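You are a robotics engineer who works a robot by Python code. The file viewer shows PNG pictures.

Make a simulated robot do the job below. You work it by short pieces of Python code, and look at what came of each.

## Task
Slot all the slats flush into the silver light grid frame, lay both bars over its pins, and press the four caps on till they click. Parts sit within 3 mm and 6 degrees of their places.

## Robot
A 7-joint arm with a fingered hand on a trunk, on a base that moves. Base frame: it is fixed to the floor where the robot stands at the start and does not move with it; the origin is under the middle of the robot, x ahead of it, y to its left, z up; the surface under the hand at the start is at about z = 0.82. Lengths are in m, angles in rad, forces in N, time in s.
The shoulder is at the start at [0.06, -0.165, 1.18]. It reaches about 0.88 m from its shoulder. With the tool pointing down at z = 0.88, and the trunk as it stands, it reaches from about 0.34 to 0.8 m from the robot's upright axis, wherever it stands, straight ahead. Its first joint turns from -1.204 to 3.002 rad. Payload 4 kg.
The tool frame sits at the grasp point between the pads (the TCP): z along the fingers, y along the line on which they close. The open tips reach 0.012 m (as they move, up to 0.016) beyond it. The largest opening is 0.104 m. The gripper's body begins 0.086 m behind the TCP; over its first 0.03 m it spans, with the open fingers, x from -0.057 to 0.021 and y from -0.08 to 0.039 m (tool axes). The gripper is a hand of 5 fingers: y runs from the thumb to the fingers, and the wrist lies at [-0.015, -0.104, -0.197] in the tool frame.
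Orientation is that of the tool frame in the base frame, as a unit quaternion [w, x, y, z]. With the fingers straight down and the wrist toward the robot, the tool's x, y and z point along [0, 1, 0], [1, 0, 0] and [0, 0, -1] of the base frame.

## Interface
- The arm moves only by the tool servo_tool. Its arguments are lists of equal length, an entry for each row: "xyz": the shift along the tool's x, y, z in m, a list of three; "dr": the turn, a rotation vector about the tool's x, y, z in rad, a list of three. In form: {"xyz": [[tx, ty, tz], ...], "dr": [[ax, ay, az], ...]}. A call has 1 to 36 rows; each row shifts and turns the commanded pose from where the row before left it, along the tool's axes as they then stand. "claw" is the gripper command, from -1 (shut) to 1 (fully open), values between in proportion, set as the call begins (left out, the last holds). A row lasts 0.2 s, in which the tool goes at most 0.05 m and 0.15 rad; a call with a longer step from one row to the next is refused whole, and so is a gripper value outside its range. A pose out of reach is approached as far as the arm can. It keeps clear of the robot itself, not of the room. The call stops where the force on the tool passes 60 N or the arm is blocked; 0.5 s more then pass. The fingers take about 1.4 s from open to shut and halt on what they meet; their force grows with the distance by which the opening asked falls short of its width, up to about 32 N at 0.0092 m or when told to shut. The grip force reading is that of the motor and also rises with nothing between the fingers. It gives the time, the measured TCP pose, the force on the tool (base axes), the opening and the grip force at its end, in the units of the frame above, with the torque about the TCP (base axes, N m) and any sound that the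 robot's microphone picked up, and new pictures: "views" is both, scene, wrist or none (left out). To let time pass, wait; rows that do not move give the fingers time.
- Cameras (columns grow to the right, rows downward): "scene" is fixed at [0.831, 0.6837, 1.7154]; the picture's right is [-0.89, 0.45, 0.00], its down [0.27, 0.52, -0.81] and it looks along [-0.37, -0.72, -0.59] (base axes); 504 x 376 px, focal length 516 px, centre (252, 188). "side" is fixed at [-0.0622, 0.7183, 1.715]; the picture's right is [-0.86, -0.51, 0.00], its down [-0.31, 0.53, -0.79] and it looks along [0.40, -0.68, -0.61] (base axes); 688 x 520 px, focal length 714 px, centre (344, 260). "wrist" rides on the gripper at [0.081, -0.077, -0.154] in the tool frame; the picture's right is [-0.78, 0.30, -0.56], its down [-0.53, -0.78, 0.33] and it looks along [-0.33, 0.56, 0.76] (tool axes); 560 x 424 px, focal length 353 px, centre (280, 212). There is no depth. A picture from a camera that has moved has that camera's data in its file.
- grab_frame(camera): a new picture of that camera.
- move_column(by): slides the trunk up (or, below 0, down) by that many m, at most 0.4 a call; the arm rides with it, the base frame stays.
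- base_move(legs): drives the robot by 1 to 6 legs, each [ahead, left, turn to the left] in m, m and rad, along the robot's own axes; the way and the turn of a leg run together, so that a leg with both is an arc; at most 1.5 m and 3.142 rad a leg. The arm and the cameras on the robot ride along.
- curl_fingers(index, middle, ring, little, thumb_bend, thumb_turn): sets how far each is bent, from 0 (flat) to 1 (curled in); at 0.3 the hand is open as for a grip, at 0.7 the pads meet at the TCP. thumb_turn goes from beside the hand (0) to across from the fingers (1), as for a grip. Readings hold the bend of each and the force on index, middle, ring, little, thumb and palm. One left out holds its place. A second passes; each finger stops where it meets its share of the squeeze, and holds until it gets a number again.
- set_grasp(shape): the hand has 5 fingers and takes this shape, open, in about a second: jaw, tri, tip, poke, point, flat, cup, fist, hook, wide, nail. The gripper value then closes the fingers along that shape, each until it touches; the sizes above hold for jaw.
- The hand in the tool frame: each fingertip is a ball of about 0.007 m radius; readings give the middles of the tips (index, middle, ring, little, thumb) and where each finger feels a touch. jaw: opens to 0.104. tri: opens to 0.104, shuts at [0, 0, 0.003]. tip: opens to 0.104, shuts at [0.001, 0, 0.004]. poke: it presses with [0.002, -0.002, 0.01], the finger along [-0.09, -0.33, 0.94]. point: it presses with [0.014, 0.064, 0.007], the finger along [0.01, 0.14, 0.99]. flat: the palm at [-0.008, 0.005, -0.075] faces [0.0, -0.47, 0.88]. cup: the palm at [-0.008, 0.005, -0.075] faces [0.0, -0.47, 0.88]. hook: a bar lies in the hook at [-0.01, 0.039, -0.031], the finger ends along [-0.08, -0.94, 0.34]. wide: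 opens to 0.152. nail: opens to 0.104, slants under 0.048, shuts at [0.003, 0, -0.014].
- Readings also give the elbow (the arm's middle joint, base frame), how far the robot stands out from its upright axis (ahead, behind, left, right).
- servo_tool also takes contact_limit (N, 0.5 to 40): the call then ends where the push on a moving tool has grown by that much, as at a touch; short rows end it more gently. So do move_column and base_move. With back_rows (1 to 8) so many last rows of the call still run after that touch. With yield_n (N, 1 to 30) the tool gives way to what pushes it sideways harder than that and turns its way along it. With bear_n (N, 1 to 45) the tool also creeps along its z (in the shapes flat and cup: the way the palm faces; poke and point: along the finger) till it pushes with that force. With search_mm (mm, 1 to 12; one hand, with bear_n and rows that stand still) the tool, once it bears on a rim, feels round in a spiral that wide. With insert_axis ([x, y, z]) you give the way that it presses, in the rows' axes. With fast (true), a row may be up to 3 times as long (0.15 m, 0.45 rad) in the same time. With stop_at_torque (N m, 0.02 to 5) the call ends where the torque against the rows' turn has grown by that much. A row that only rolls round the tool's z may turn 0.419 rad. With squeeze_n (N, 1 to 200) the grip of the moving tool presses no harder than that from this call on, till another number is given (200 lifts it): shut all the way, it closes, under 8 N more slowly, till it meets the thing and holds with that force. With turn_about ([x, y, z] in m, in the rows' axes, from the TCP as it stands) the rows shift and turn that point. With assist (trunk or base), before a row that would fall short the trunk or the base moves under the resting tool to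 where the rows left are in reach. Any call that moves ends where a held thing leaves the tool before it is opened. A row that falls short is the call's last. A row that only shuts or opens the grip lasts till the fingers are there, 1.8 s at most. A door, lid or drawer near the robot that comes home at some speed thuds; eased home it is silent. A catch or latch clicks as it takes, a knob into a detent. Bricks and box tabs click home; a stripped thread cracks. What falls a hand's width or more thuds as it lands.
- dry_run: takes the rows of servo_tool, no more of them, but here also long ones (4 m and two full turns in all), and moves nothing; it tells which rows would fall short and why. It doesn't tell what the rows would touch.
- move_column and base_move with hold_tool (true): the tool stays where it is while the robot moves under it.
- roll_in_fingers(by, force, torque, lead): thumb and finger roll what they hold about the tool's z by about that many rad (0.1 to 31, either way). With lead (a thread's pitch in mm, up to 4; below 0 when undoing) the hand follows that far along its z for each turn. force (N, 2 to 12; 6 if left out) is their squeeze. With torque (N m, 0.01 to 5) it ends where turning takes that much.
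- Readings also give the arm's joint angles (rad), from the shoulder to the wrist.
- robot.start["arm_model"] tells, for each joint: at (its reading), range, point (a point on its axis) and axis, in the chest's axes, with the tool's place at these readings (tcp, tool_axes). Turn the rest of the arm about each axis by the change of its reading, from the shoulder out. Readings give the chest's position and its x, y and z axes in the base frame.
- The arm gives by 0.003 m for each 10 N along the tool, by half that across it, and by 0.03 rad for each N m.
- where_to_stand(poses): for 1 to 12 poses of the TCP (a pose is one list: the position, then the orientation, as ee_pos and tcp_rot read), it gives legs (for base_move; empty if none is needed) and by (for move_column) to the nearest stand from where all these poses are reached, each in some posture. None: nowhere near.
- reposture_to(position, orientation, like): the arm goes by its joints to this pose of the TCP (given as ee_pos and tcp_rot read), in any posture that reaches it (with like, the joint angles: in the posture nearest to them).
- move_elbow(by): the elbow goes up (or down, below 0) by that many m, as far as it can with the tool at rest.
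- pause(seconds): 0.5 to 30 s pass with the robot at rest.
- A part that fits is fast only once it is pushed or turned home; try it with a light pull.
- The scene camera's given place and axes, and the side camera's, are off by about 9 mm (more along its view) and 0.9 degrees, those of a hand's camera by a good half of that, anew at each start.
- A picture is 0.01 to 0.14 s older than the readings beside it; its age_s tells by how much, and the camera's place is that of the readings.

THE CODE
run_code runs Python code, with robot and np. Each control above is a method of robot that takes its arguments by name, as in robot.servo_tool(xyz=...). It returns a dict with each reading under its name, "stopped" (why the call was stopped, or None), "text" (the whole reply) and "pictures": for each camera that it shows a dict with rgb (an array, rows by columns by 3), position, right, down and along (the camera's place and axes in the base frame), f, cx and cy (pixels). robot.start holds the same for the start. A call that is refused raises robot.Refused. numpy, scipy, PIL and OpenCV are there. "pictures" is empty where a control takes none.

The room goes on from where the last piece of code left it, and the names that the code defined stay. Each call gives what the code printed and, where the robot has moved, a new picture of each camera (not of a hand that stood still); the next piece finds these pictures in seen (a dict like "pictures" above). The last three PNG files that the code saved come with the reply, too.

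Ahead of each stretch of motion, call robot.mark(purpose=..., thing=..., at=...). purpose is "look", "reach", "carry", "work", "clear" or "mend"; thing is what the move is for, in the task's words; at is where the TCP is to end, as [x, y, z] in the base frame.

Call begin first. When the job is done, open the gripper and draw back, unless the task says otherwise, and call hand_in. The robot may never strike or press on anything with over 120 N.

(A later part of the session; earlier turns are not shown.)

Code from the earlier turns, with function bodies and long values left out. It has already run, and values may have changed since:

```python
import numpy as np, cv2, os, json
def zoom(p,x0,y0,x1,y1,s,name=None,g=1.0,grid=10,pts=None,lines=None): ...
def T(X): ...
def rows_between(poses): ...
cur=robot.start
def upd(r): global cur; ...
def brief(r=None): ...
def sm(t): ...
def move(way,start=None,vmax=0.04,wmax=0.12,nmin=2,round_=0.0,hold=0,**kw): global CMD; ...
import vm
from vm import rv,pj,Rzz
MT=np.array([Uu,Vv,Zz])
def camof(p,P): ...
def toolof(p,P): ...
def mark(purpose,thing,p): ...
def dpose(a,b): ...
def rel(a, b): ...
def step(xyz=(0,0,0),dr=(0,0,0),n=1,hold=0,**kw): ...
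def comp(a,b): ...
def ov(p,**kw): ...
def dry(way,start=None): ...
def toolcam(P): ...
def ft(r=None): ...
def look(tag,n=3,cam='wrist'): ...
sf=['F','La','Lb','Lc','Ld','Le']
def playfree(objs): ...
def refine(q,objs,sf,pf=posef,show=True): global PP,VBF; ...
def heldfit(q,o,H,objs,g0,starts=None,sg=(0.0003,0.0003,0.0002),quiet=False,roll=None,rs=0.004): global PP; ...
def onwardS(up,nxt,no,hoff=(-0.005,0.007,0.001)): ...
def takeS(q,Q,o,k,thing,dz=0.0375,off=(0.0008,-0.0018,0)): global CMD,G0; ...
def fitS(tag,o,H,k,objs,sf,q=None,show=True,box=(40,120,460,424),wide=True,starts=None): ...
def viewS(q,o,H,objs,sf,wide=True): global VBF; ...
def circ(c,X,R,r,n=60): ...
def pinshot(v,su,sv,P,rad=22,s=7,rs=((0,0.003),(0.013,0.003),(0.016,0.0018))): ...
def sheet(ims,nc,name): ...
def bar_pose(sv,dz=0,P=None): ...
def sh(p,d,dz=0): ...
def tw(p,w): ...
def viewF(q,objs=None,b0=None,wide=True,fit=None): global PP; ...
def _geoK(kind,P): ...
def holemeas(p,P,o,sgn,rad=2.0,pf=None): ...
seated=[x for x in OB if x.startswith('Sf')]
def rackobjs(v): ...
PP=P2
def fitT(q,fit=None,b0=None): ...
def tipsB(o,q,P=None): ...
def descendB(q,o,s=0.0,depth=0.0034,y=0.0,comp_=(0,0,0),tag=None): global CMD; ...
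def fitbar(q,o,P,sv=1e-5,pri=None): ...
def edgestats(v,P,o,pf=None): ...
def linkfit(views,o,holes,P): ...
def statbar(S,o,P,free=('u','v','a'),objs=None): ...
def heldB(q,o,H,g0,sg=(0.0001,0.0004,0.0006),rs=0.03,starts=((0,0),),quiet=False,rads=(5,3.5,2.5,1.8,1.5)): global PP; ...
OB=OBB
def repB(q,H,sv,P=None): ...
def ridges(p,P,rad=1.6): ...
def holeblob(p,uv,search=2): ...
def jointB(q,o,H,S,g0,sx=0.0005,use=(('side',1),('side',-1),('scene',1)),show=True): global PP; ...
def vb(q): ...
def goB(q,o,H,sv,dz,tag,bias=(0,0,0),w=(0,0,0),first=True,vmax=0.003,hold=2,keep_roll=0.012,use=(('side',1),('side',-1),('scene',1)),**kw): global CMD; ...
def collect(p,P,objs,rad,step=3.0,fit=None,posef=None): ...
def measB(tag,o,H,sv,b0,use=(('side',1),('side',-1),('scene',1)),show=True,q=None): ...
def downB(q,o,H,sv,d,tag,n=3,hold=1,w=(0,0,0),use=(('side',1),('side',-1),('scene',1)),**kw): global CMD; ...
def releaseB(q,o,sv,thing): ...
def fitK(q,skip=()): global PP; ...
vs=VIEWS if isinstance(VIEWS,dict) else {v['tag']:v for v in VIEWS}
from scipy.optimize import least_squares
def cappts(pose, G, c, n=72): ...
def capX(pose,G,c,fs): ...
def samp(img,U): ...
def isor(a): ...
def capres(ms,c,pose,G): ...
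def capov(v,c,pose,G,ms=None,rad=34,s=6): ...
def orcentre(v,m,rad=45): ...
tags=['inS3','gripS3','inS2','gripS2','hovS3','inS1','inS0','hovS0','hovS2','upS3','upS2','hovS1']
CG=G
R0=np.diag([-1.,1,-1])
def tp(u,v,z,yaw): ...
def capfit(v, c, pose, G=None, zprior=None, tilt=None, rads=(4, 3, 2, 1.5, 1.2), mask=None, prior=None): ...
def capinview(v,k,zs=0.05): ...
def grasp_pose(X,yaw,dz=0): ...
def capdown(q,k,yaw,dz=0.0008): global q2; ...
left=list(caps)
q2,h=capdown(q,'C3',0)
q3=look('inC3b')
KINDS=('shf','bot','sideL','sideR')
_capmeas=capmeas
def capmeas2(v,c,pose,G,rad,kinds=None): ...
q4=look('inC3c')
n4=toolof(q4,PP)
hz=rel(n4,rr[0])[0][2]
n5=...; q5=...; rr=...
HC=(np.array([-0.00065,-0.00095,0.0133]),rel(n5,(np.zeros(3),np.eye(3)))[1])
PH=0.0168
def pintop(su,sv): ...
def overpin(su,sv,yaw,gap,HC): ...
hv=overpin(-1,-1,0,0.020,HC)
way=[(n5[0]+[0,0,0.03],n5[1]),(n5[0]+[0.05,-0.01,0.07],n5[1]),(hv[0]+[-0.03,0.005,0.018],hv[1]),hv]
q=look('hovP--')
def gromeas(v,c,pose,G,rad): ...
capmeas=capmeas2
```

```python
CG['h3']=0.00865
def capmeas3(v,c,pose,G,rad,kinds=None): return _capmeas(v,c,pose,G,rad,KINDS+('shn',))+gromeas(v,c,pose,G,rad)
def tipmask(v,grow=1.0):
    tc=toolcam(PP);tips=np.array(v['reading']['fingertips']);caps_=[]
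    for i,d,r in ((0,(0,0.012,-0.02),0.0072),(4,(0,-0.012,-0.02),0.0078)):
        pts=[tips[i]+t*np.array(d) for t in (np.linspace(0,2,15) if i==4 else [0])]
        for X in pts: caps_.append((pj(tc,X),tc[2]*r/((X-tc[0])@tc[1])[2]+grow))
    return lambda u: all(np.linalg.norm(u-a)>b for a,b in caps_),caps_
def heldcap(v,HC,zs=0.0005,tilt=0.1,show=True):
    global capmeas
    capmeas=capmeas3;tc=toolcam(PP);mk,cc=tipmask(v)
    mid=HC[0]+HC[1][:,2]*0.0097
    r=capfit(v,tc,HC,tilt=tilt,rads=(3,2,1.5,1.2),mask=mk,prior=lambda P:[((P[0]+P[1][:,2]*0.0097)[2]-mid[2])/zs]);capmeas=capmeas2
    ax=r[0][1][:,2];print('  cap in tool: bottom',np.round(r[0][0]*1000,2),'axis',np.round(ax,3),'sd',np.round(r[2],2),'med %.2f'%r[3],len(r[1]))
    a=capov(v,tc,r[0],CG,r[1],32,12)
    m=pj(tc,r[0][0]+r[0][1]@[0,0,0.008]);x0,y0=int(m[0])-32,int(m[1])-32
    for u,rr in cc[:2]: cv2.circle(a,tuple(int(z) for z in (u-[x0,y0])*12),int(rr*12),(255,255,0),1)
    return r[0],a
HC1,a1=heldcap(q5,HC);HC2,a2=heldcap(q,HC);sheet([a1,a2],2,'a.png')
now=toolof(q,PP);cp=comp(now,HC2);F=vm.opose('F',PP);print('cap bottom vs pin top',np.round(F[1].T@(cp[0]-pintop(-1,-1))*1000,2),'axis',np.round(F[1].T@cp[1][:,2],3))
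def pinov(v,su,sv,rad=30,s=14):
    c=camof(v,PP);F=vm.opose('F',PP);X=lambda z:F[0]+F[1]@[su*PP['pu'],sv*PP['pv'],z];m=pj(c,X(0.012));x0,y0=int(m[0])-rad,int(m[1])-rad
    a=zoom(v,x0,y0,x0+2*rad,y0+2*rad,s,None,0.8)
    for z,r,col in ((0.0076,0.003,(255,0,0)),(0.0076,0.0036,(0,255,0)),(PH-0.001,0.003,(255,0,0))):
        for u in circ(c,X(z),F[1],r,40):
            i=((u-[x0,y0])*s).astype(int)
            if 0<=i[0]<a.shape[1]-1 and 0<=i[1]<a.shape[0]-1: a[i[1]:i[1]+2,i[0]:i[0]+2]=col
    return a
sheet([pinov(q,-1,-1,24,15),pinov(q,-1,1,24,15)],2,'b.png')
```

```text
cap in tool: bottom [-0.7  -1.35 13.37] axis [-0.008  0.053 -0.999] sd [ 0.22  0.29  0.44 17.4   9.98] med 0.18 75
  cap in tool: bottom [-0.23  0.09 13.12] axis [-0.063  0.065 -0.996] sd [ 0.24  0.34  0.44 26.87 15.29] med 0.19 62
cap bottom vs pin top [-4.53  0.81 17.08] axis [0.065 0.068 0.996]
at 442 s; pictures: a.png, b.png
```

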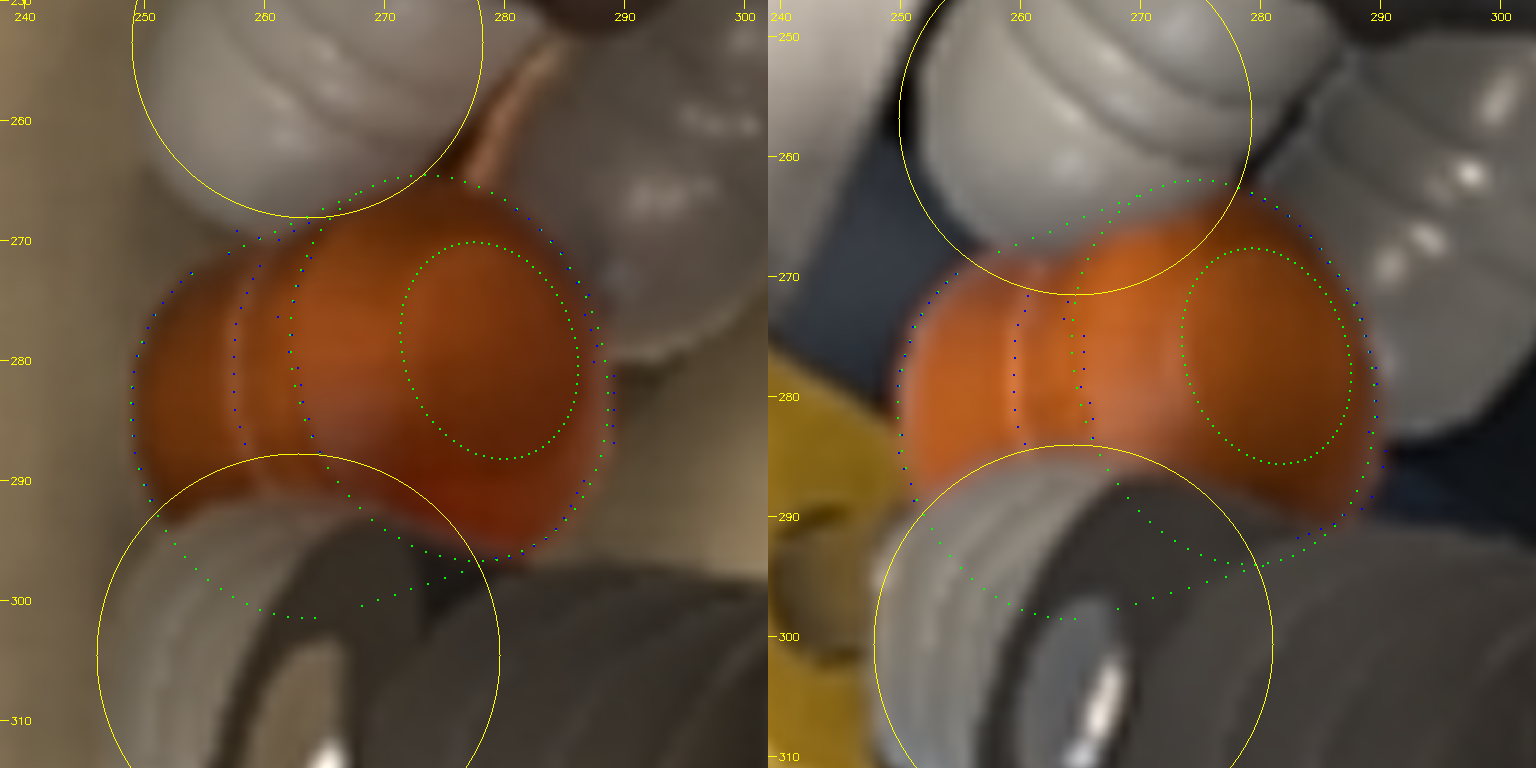

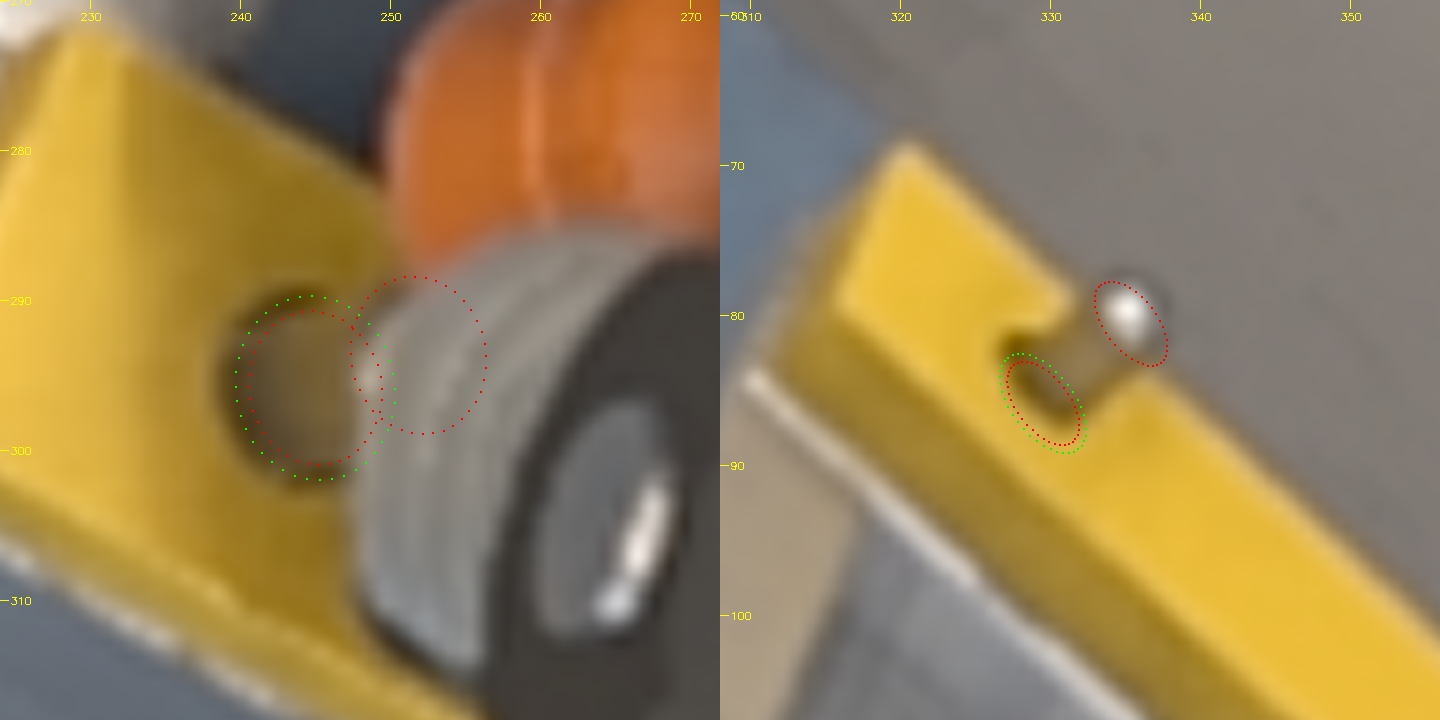

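```python
def shrink(HCx,f=0.7):
    ax=HCx[1][:,2];a2=np.r_[ax[:2]*f,-1.];a2/=np.linalg.norm(a2);R=rv(np.cross(ax,a2))@HCx[1]
    mid=HCx[0]+ax*0.005;return (mid-a2*0.005,R)
def measC(tag,su,sv,HC,b0,wide=False,q=None,**kw):
    if q is None: q=look(tag)
    q['tops']=True;bars=['B1' if sv<0 else 'B0']
    viewF(q,objs=OB,b0=b0,wide=wide,fit=sf+seated+bars);refine(q,OB,sf,show=False)
    H2,a=heldcap(q,HC,**kw);now=toolof(q,PP);cp=comp(now,H2);F=vm.opose('F',PP)
    print('  cap bottom vs pin top',np.round(F[1].T@(cp[0]-pintop(su,sv))*1000,2),'axis',np.round(F[1].T@cp[1][:,2],3))
    b=pinov(q,su,sv,24,16);sheet([a,b],2,'a.png');return q,H2
HCs=shrink(HC2);tg=overpin(-1,-1,0,0.0035,HCs);print(dpose(tg,now))
move([(tg[0]+[0,0,0.006],tg[1]),tg],start=now,vmax=0.008,wmax=0.04,round_=0.5,contact_limit=4);ft()
q,HC3=measC('nearP--',-1,-1,HC,vb(q))
```

```text
(array([  3.84,  -1.56, -13.61]), array([ 48.2, -46.6,  -2.5]))
t 443.5 uvz [0.3434 0.5218 0.8874] yaw -0.36 F [-0.8, 0.8, 0.4] Tq [-0.01, -0.01, 0.04] w 0.0047 gf 13.7 stop None {}
443.5 13.7 [6.9, 9.7] 13.7 [[8.3, 9.0, 3.7], [-9.8, 11.3, 4.1], [0.1, -12.1, 3.3]] [[5.9, 5.9, 3.7], [-7.1, 7.9, 5.5], [-1.4, -6.7, 3.2]]
  view scores [2780, 2780, 2782, 2783, 1741, 2780, 2780] [ 0.4  0.8  3.  -1.   4.6  0.4] med 0.19 vis-cmd (array([1.1 , 1.66, 1.48]), array([ 0.4, -0.2, -7.3]))
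  refined 2198 -> 2317 [0.3 0.5 2.6 0.7 3.7 0.5] med 0.14
  cap in tool: bottom [-0.36  0.28 13.17] axis [-0.088  0.046 -0.995] sd [ 0.24  0.35  0.45 28.32 13.08] med 0.18 65
  cap bottom vs pin top [1.09 1.65 4.75] axis [ 0.043 -0.001  0.999]
at 444 s; pictures: scene, wrist, side, a.png
```

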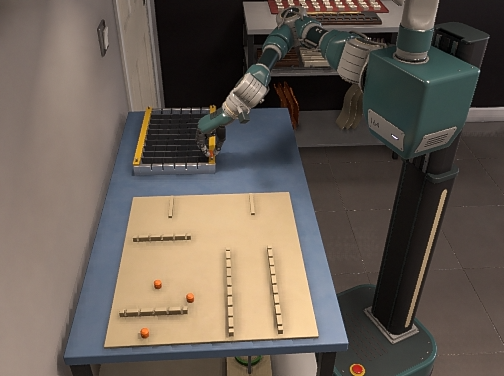

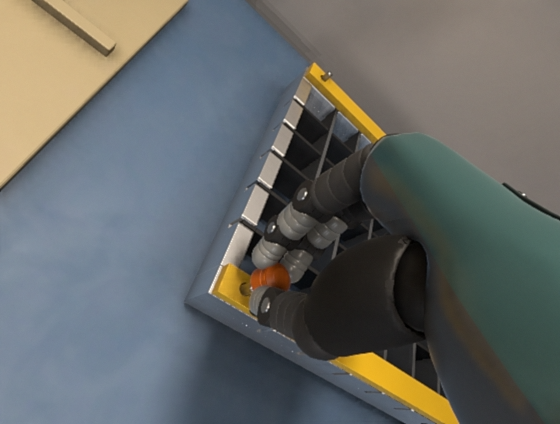

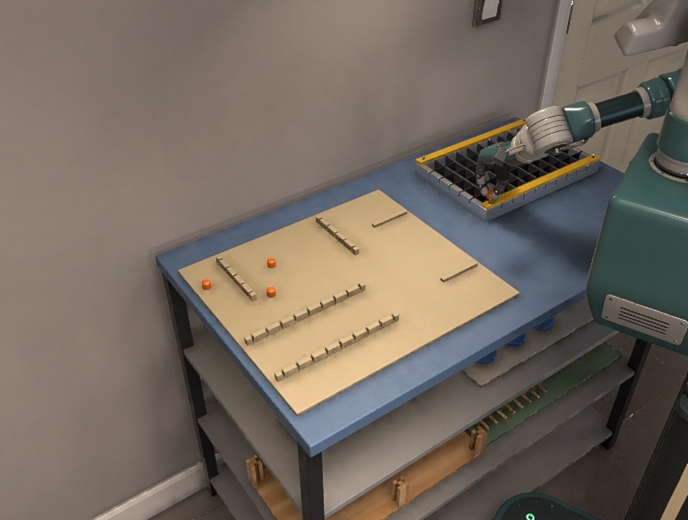

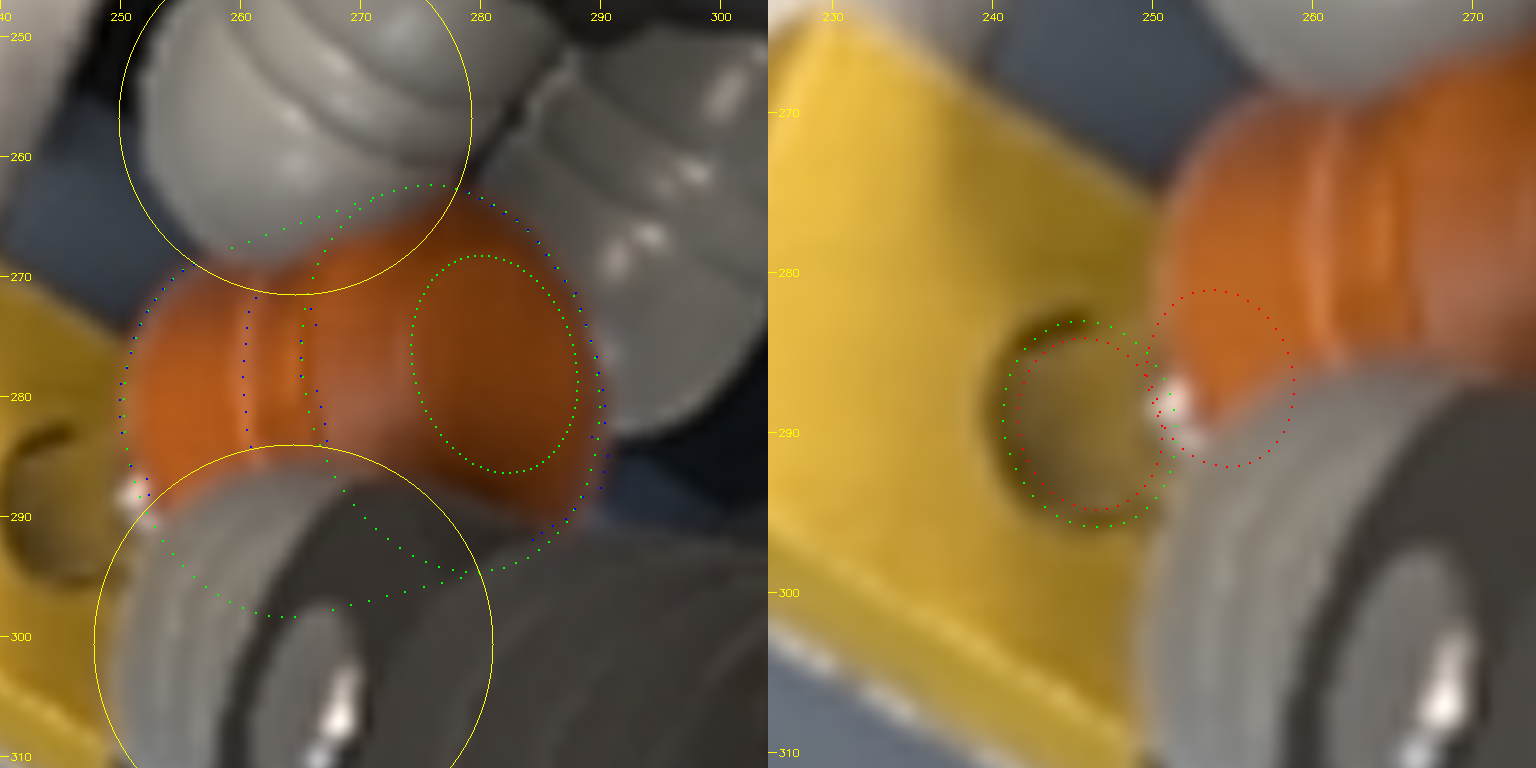

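```python
def fuvz(): return np.round(MT@np.array(cur['force']),1)
def sounds(r=None):
    r=r or cur;return [l for l in r['text'].split('\n') if any(w in l.lower() for w in('sound','click','heard','thud','crack'))]
now=toolof(q,PP);F=vm.opose('F',PP)
d=F[1].T@(comp(now,HC3)[0]-pintop(-1,-1))
p1=now[0]+F[1]@[-d[0],-d[1],-0.0025];p2=p1+F[1]@[0,0,-0.0085]
ps=[now,(now[0]*0.5+p1*0.5,now[1]),(p1,now[1])]+[(p1+(p2-p1)*t,now[1]) for t in (0.2,0.4,0.6,0.8,1.0)]
xyz,dr=rows_between(ps)
upd(robot.servo_tool(xyz=xyz+[[0.,0.,0.]],dr=dr+[[0.,0.,0.]],contact_limit=4));CMD=ps[-1];brief();ft();print(fuvz(),sounds())
q,HC4=measC('onP--',-1,-1,HC3,vb(q))
```

```text
t 445.2 uvz [0.3422 0.5189 0.8842] yaw -0.26 F [0.0, 1.2, 0.2] Tq [0.03, -0.01, 0.02] w 0.0047 gf 13.1 stop stopped in row 6: the force on the tool changed by as much as was asked; the commanded pose now lies on the row's line, as far along as the tool got {}
445.2 13.1 [7.6, 8.8] 13.9 [[8.3, 9.0, 3.7], [-9.8, 11.3, 4.1], [-0.5, -12.0, 2.9]] [[5.5, 5.7, 3.8], [-7.5, 8.4, 5.9], [-0.6, -7.5, 4.3]]
[-1.1 -0.5  0.2] []
  view scores [2536, 1495, 2540, 2533, 2540, 1503, 2540] [-1.6  0.9  1.4 -1.3  4.1  1.6] med 0.16 vis-cmd (array([-0.29, -0.55,  5.91]), array([-2.6,  1.2,  0.8]))
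  refined 2011 -> 2123 [-1.7  0.5  1.1  0.3  3.8  1.5] med 0.14
  cap in tool: bottom [ 0.28  0.26 12.96] axis [-0.149  0.022 -0.989] sd [ 0.25  0.36  0.46 29.18 14.49] med 0.19 62
  cap bottom vs pin top [-0.98 -0.71 -0.35] axis [ 0.105 -0.023  0.994]
at 445 s; pictures: scene, wrist, side, a.png
```

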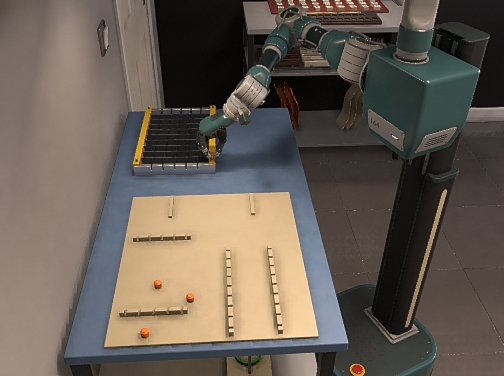

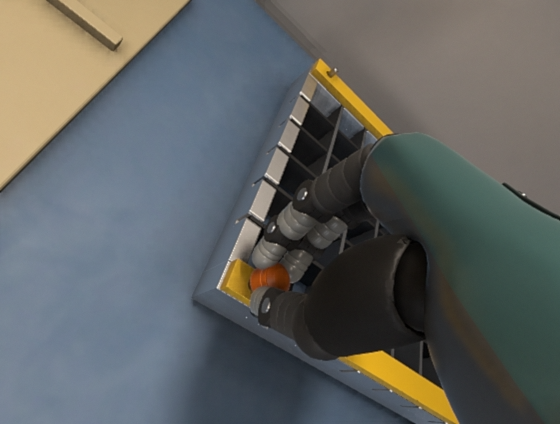

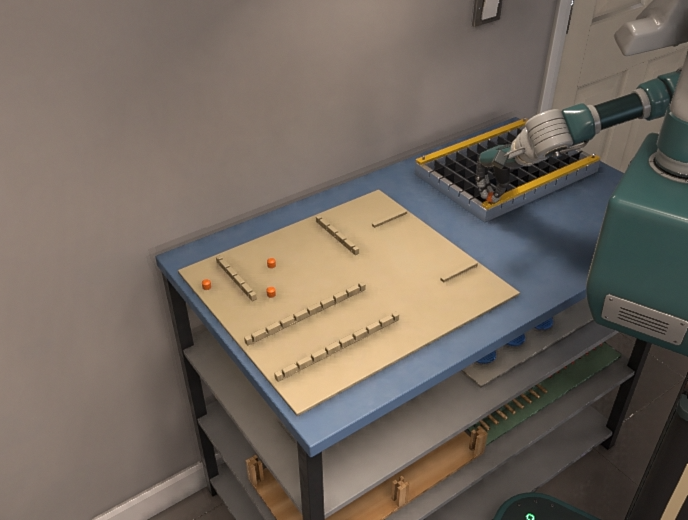

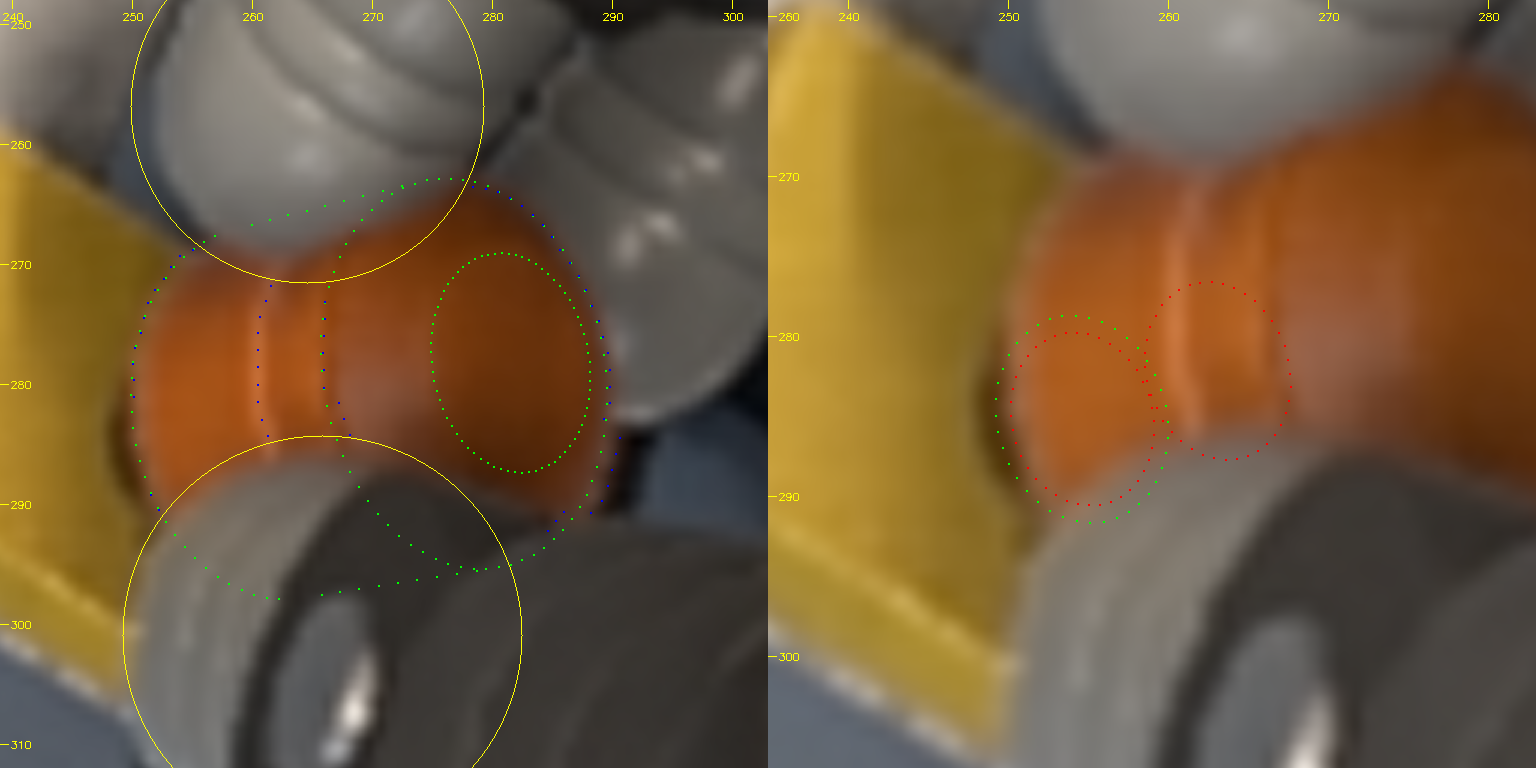

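```python
now=toolof(q,PP);F=vm.opose('F',PP);Rt=now[1]
dv=Rt.T@(F[1]@[0.0011,0.0008,0]);ax=Rt.T@(-F[1][:,2])
rows=[[float(a)/4 for a in dv]]*4+[[0.,0.,0.]]*4
mark('work','first cap',overpin(-1,-1,0,-0.009,HC)[0])
try:
    upd(robot.servo_tool(xyz=rows,dr=[[0.,0.,0.]]*len(rows),bear_n=3.5,insert_axis=[float(a) for a in ax]))
except robot.Refused as e:
    print('refused',e);upd(robot.servo_tool(xyz=rows,dr=[[0.,0.,0.]]*len(rows),bear_n=3.5))
brief();ft();print(fuvz(),sounds());print(cur['text'][:300])
q,HC5=measC('onP--b',-1,-1,HC3,vb(q))
```

```text
t 447.0 uvz [0.3424 0.5203 0.8808] yaw -0.27 F [-1.1, 6.1, 2.7] Tq [0.07, 0.02, -0.01] w 0.0042 gf 13.0 stop None {}
447.0 13.0 [7.2, 7.3] 14.9 [[8.8, 8.9, 3.2], [-9.8, 11.3, 4.1], [-0.3, -13.5, 5.1]] [[4.6, 5.7, 3.8], [-6.5, 7.3, 4.2], [-0.5, -8.3, 3.2]]
[-5.1 -3.5  2.7] []
time: 447.0
ee_pos: [0.3397, -0.5221, 0.8808]
tcp_rot: [0.031, 0.838, 0.545, -0.006]
force: [-1.1, 6.1, 2.7]
mean force: [-1.64, 4.95, 2.4]
wrist_torque: [0.07, 0.02, -0.01]
grip_width: 0.0042
grip_force: 13.0
shape: tri
bend: [0.69, 0.67, 1.0, 1.0, 0.68, 1.0]
finger forces: [7.2, 7.3, 0.0, 0.0, 14.
  view scores [2431, 2431, 1300, 2433, 1676, 2431, 2431] [-0.1  1.4  1.8 -2.1  2.8  1.1] med 0.18 vis-cmd (array([0.78, 0.35, 3.32]), array([-1.5,  3.4,  2.2]))
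  refined 1917 -> 2012 [-0.2  1.1  1.7 -1.1  2.7  1. ] med 0.17
  cap in tool: bottom [ 1.29 -0.41 12.85] axis [-0.18   0.03  -0.983] sd [ 0.24  0.32  0.45 23.23 13.66] med 0.17 67
  cap bottom vs pin top [-1.03 -0.54 -2.72] axis [ 0.139 -0.016  0.99 ]
at 447 s; pictures: scene, wrist, side, a.png
```

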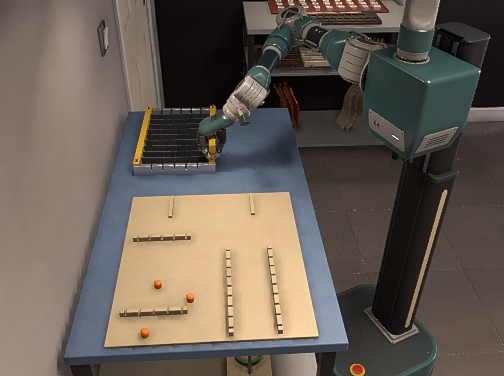

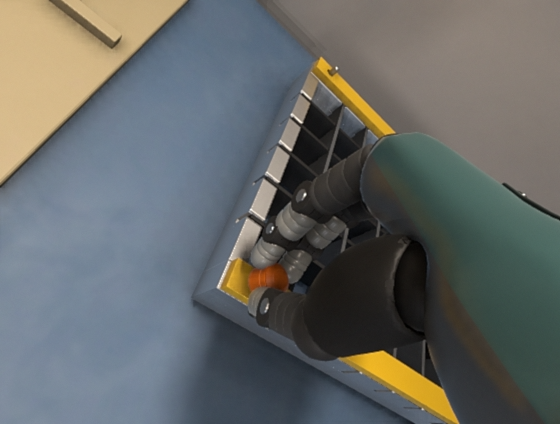

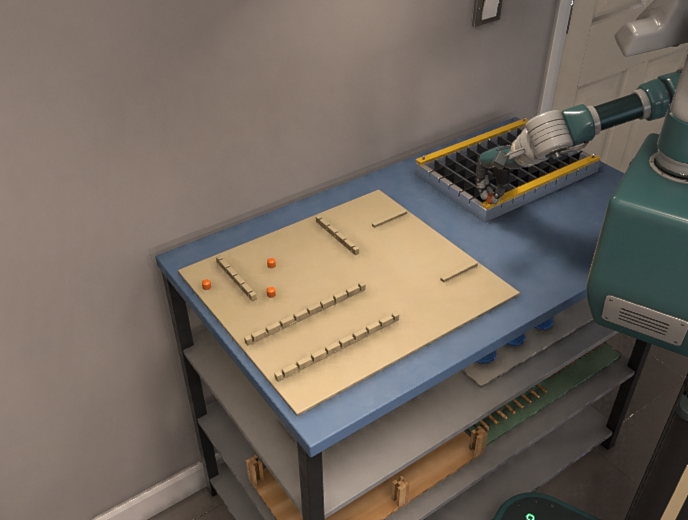

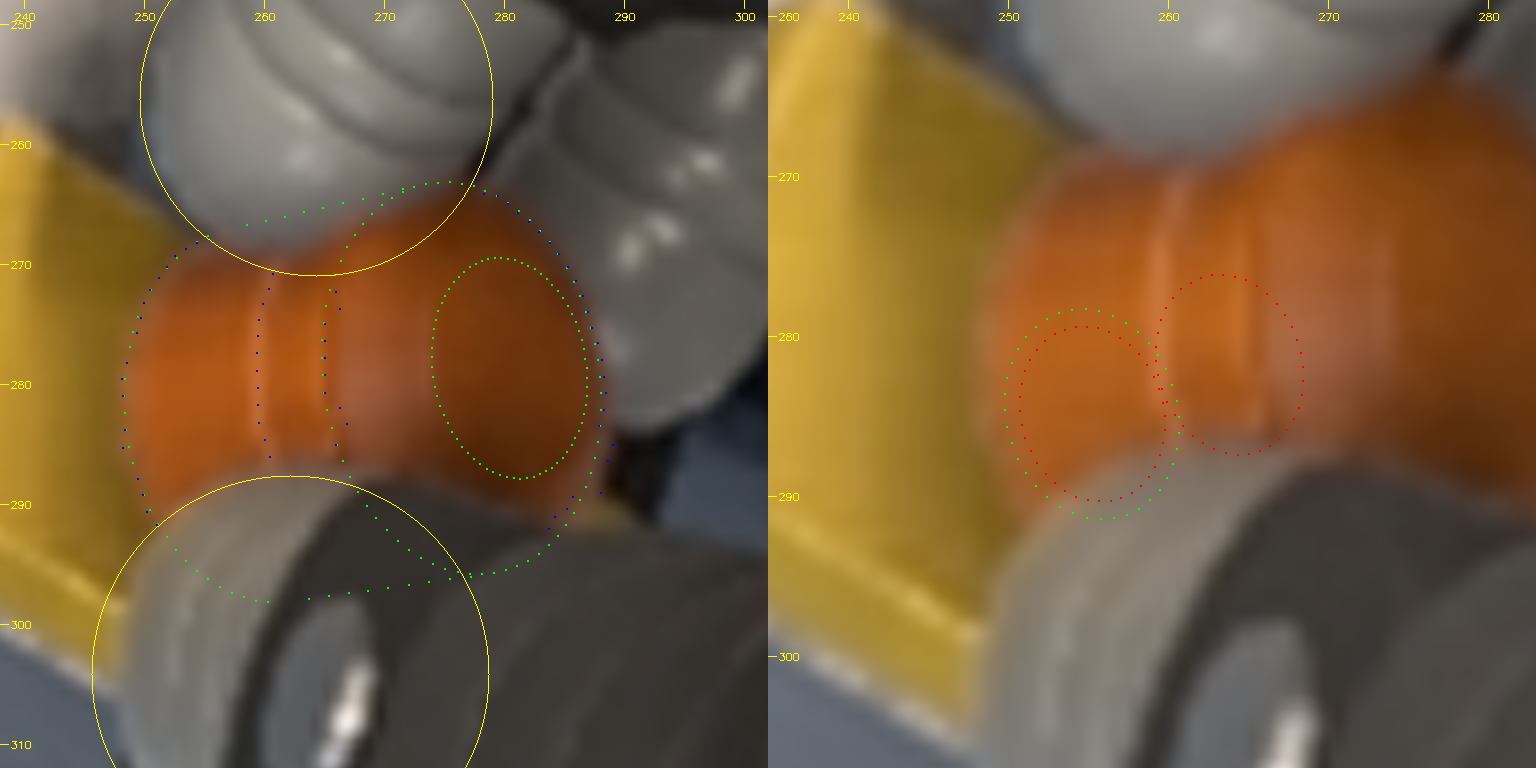

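```python
now=toolof(q,PP);Rt=now[1]
dv=Rt.T@(F[1]@[-0.0014,-0.0009,0]);ax=Rt.T@(-F[1][:,2]);w=Rt.T@np.array([0,-0.05,0])
n=4;rows=[[float(a)/n for a in dv]]*n+[[0.,0.,0.]]*4;drs=[[float(a)/n for a in w]]*n+[[0.,0.,0.]]*4
upd(robot.servo_tool(xyz=rows,dr=drs,bear_n=5,insert_axis=[float(a) for a in ax],turn_about=[0.0,0.0,0.012]))
brief();ft();print(fuvz(),np.round(MT@np.array(cur['mean force']),1),sounds())
q,HC6=measC('onP--c',-1,-1,HC3,vb(q))
```

```text
t 448.8 uvz [0.3423 0.52   0.8773] yaw 0.03 F [-0.2, 2.2, 5.7] Tq [0.03, 0.02, 0.02] w 0.0053 gf 12.9 stop None {}
448.8 12.9 [7.3, 9.9] 15.3 [[9.1, 9.0, 3.0], [-9.0, 9.6, 4.8], [-0.3, -13.5, 5.1]] [[5.3, 6.5, 3.7], [-5.5, 8.2, 3.8], [-1.0, -7.5, 3.7]]
[-1.9 -1.1  5.7] [-1.3 -1.6  3.8] []
  view scores [2378, 2378, 2378, 2378, 1569, 2378, 2378] [-0.   1.8  2.4 -0.2  3.1  0.8] med 0.16 vis-cmd (array([-0.43,  0.18, -1.02]), array([  0.5, -47. ,   4.9]))
  refined 1901 -> 1958 [-0.3  1.6  2.2  0.7  2.2  0.2] med 0.15
  cap in tool: bottom [-0.21 -0.19 13.13] axis [-0.088  0.098 -0.991] sd [ 0.3   0.34  0.47 22.9  15.22] med 0.20 57
  cap bottom vs pin top [-0.04 -0.36 -7.34] axis [-0.005  0.049  0.999]
at 449 s; pictures: scene, wrist, side, a.png
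```

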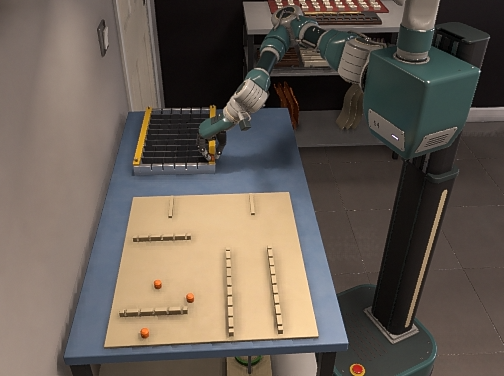

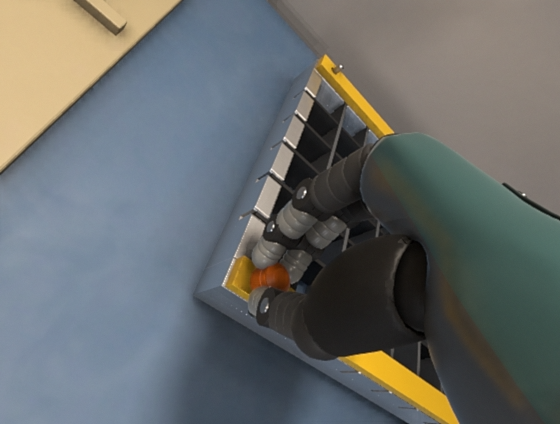

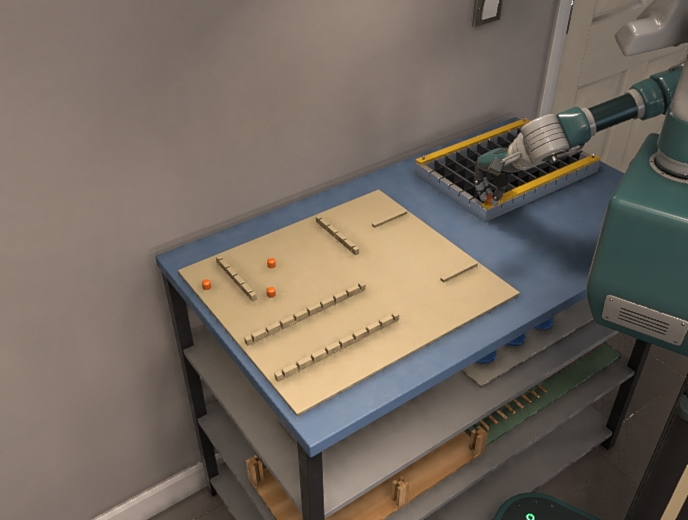

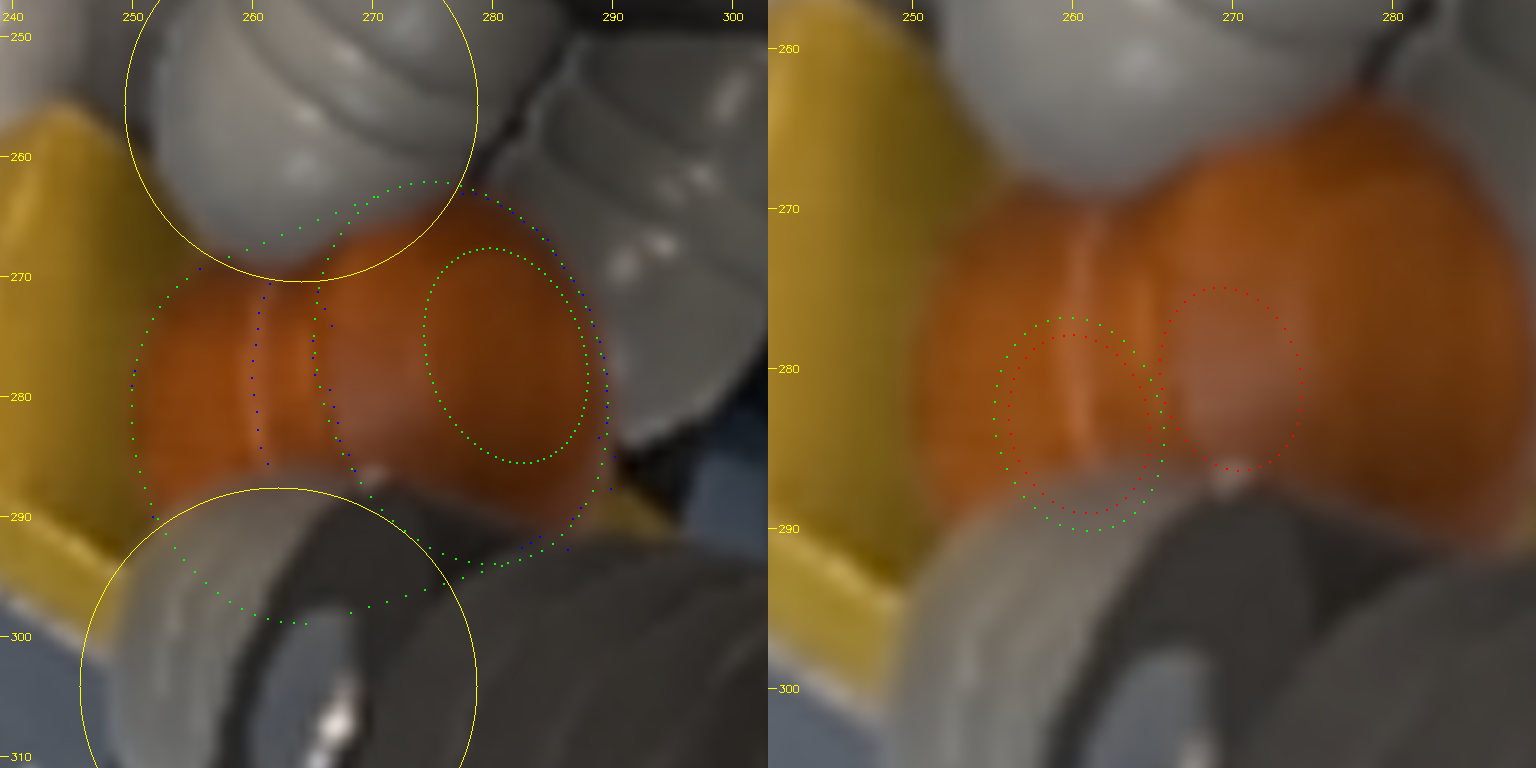

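```python
now=toolof(q,PP);Rt=now[1];ax=Rt.T@(-F[1][:,2])
rows=[[0.,0.,0.]]*6
upd(robot.servo_tool(xyz=rows,dr=rows,bear_n=18,insert_axis=[float(a) for a in ax]))
brief();ft();print(fuvz(),np.round(MT@np.array(cur['mean force']),1),sounds());print([k for k in cur if k not in ('text',)])
q,HC7=measC('pressP--',-1,-1,HC3,vb(q),zs=0.0015)
```

```text
t 450.2 uvz [0.3428 0.5212 0.8733] yaw 0.20 F [-2.9, 0.5, 15.9] Tq [0.06, -0.07, -0.02] w 0.0067 gf 12.7 stop None {'heard': 'snap'}
450.2 12.7 [14.0, 9.9] 15.4 [[8.3, 8.4, 2.6], [-8.9, 9.8, 3.0], [-0.3, -13.1, 2.8]] [[9.0, 6.3, 6.1], [-6.2, 7.1, 3.0], [-1.1, -8.4, 3.0]]
[ 0.7 -2.9 15.9] [-0.1 -2.6 13.1] ['heard: snap']
['stopped', 'time', 'ee_pos', 'tcp_rot', 'force', 'mean force', 'wrist_torque', 'grip_width', 'grip_force', 'shape', 'bend', 'finger forces', 'fingertips', 'touch', 'joint angles', 'elbow', "joints allow a turn about the tool's z of", 'trunk travel left (down, up)', 'robot x, y, heading', 'stands out', 'chest position', 'chest axes', 'heard', 'pictures']
  view scores [2378, 2378, 2384, 1210, 2378, 2384, 2378] [-0.3  0.7  2.6 -0.5  0.9 -0. ] med 0.17 vis-cmd (array([-0.69,  0.82, -4.62]), array([  9.1, -45.2,   3.2]))
  refined 1887 -> 1912 [-0.4  0.5  2.7 -0.1  1.4 -0.1] med 0.15
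  cap in tool: bottom [-0.35 -1.3  10.24] axis [-0.071  0.127 -0.989] sd [ 0.42  0.56  0.86 24.79 14.44] med 0.29 69
  cap bottom vs pin top [-0.55 -0.96 -7.87] axis [-0.018  0.07   0.997]
at 450 s; pictures: scene, wrist, side, a.png
```

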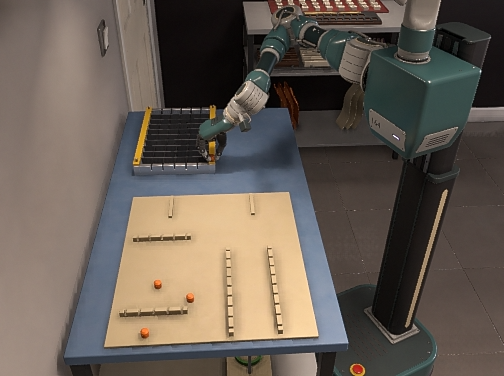

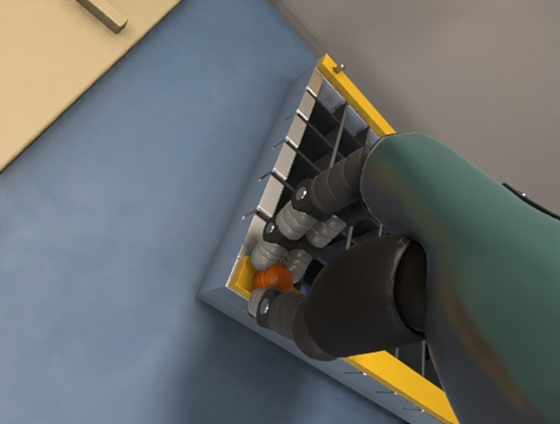

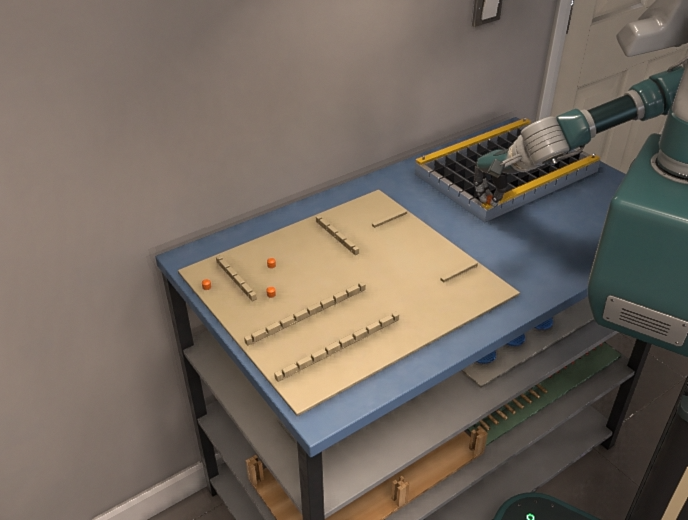

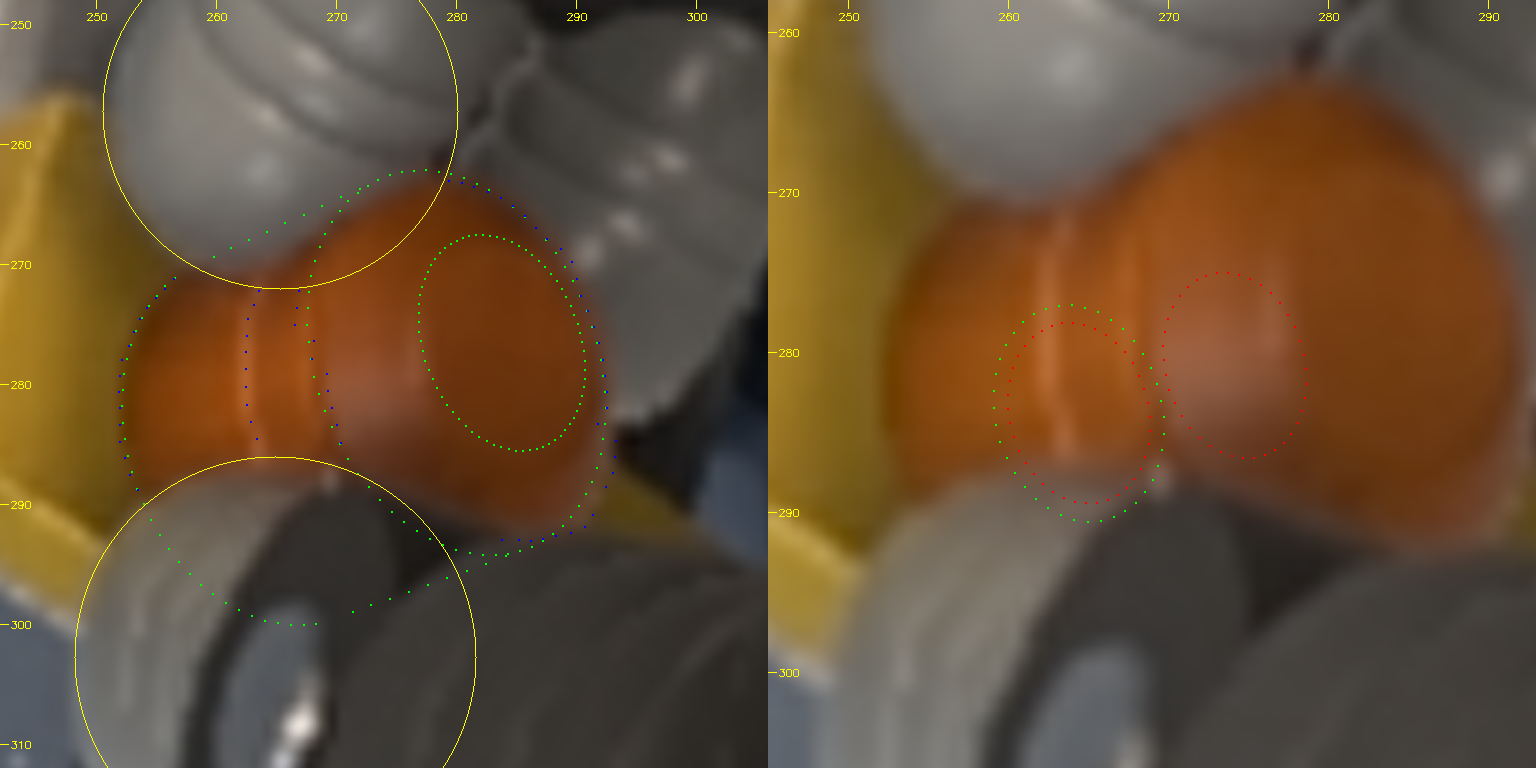

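```python
def mf(): return np.round(MT@np.array(cur.get('mean force',cur['force'])),1)
z0=T(np.array(cur['ee_pos']))[2]
step(tuple(-ax*0.0055),n=4,hold=2);ft();print(fuvz(),mf(),sounds(),'rose',T(np.array(cur['ee_pos']))[2]-z0)
```

```text
t 451.5 uvz [0.341  0.5212 0.8739] yaw 0.03 F [-2.2, 3.3, 5.1] Tq [0.03, -0.06, 0.02] w 0.0067 gf 13.2 stop None {}
451.5 13.2 [8.5, 9.2] 13.7 [[8.3, 8.4, 2.6], [-9.0, 9.2, 2.7], [-0.3, -13.1, 2.8]] [[5.7, 4.9, 3.5], [-6.3, 6.9, 2.8], [-1.7, -9.1, 2.2]]
[-2.1 -3.3  5.1] [-1.6 -2.7  5.7] [] rose 0.0006000000000000449
at 452 s; pictures: scene, wrist, side
```

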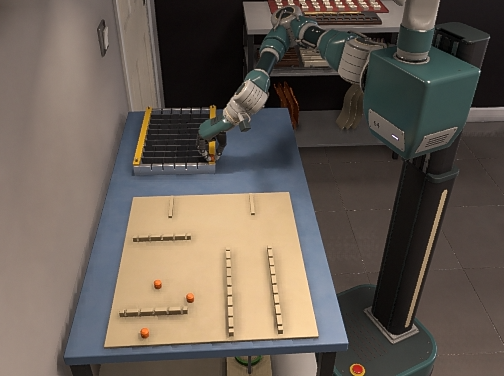

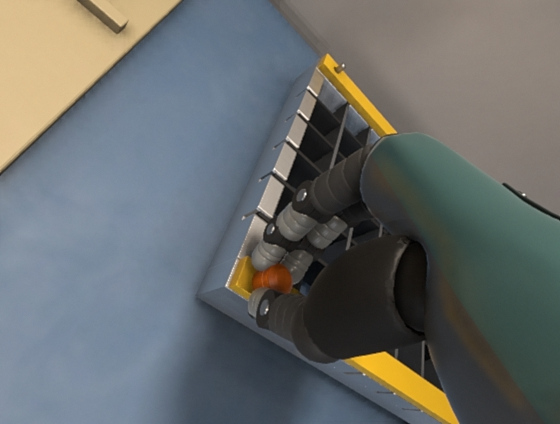

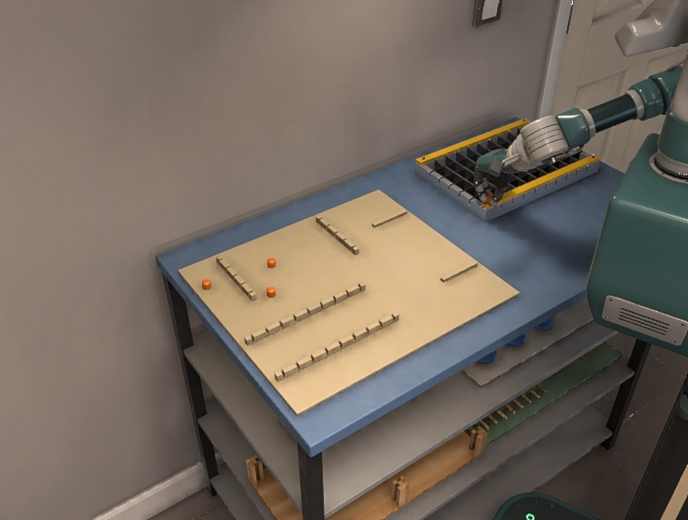

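```python
step(tuple(-ax*0.0042+Rt.T@[-0.0003,-0.0006,0]),n=4,hold=2);ft();print(fuvz(),mf(),sounds(),'rose',T(np.array(cur['ee_pos']))[2]-z0)
q,HC8=measC('pullP--',-1,-1,HC7,vb(q),zs=0.0015)
```

```text
t 452.8 uvz [0.3422 0.5196 0.8745] yaw 0.02 F [-1.9, 2.2, -1.0] Tq [0.01, -0.05, -0.02] w 0.0055 gf 13.0 stop None {}
452.8 13.0 [5.5, 8.4] 13.6 [[8.9, 8.1, 2.5], [-9.0, 9.2, 2.7], [0.6, -12.9, 4.5]] [[5.9, 5.2, 3.0], [-5.7, 6.9, 3.0], [-1.3, -8.9, 3.8]]
[-1.3 -2.6 -1. ] [-0.3 -1.5  0.1] [] rose 0.0012000000000000899
  view scores [2356, 2356, 2356, 2356, 1589, 2356, 2356] [0.2 1.7 1.4 1.1 2.8 1. ] med 0.19 vis-cmd (array([-0.81,  0.63, -3.2 ]), array([ -1.4, -46.5,   3.9]))
  refined 1877 -> 2012 [-0.1  1.6  1.3  1.4  2.3  0.4] med 0.16
  cap in tool: bottom [ 0.35 -2.1   9.96] axis [-0.072  0.123 -0.99 ] sd [ 0.39  0.56  0.82 25.92 14.4 ] med 0.18 67
  cap bottom vs pin top [-1.34 -2.06 -6.36] axis [-0.02   0.076  0.997]
at 453 s; pictures: scene, wrist, side, a.png
```

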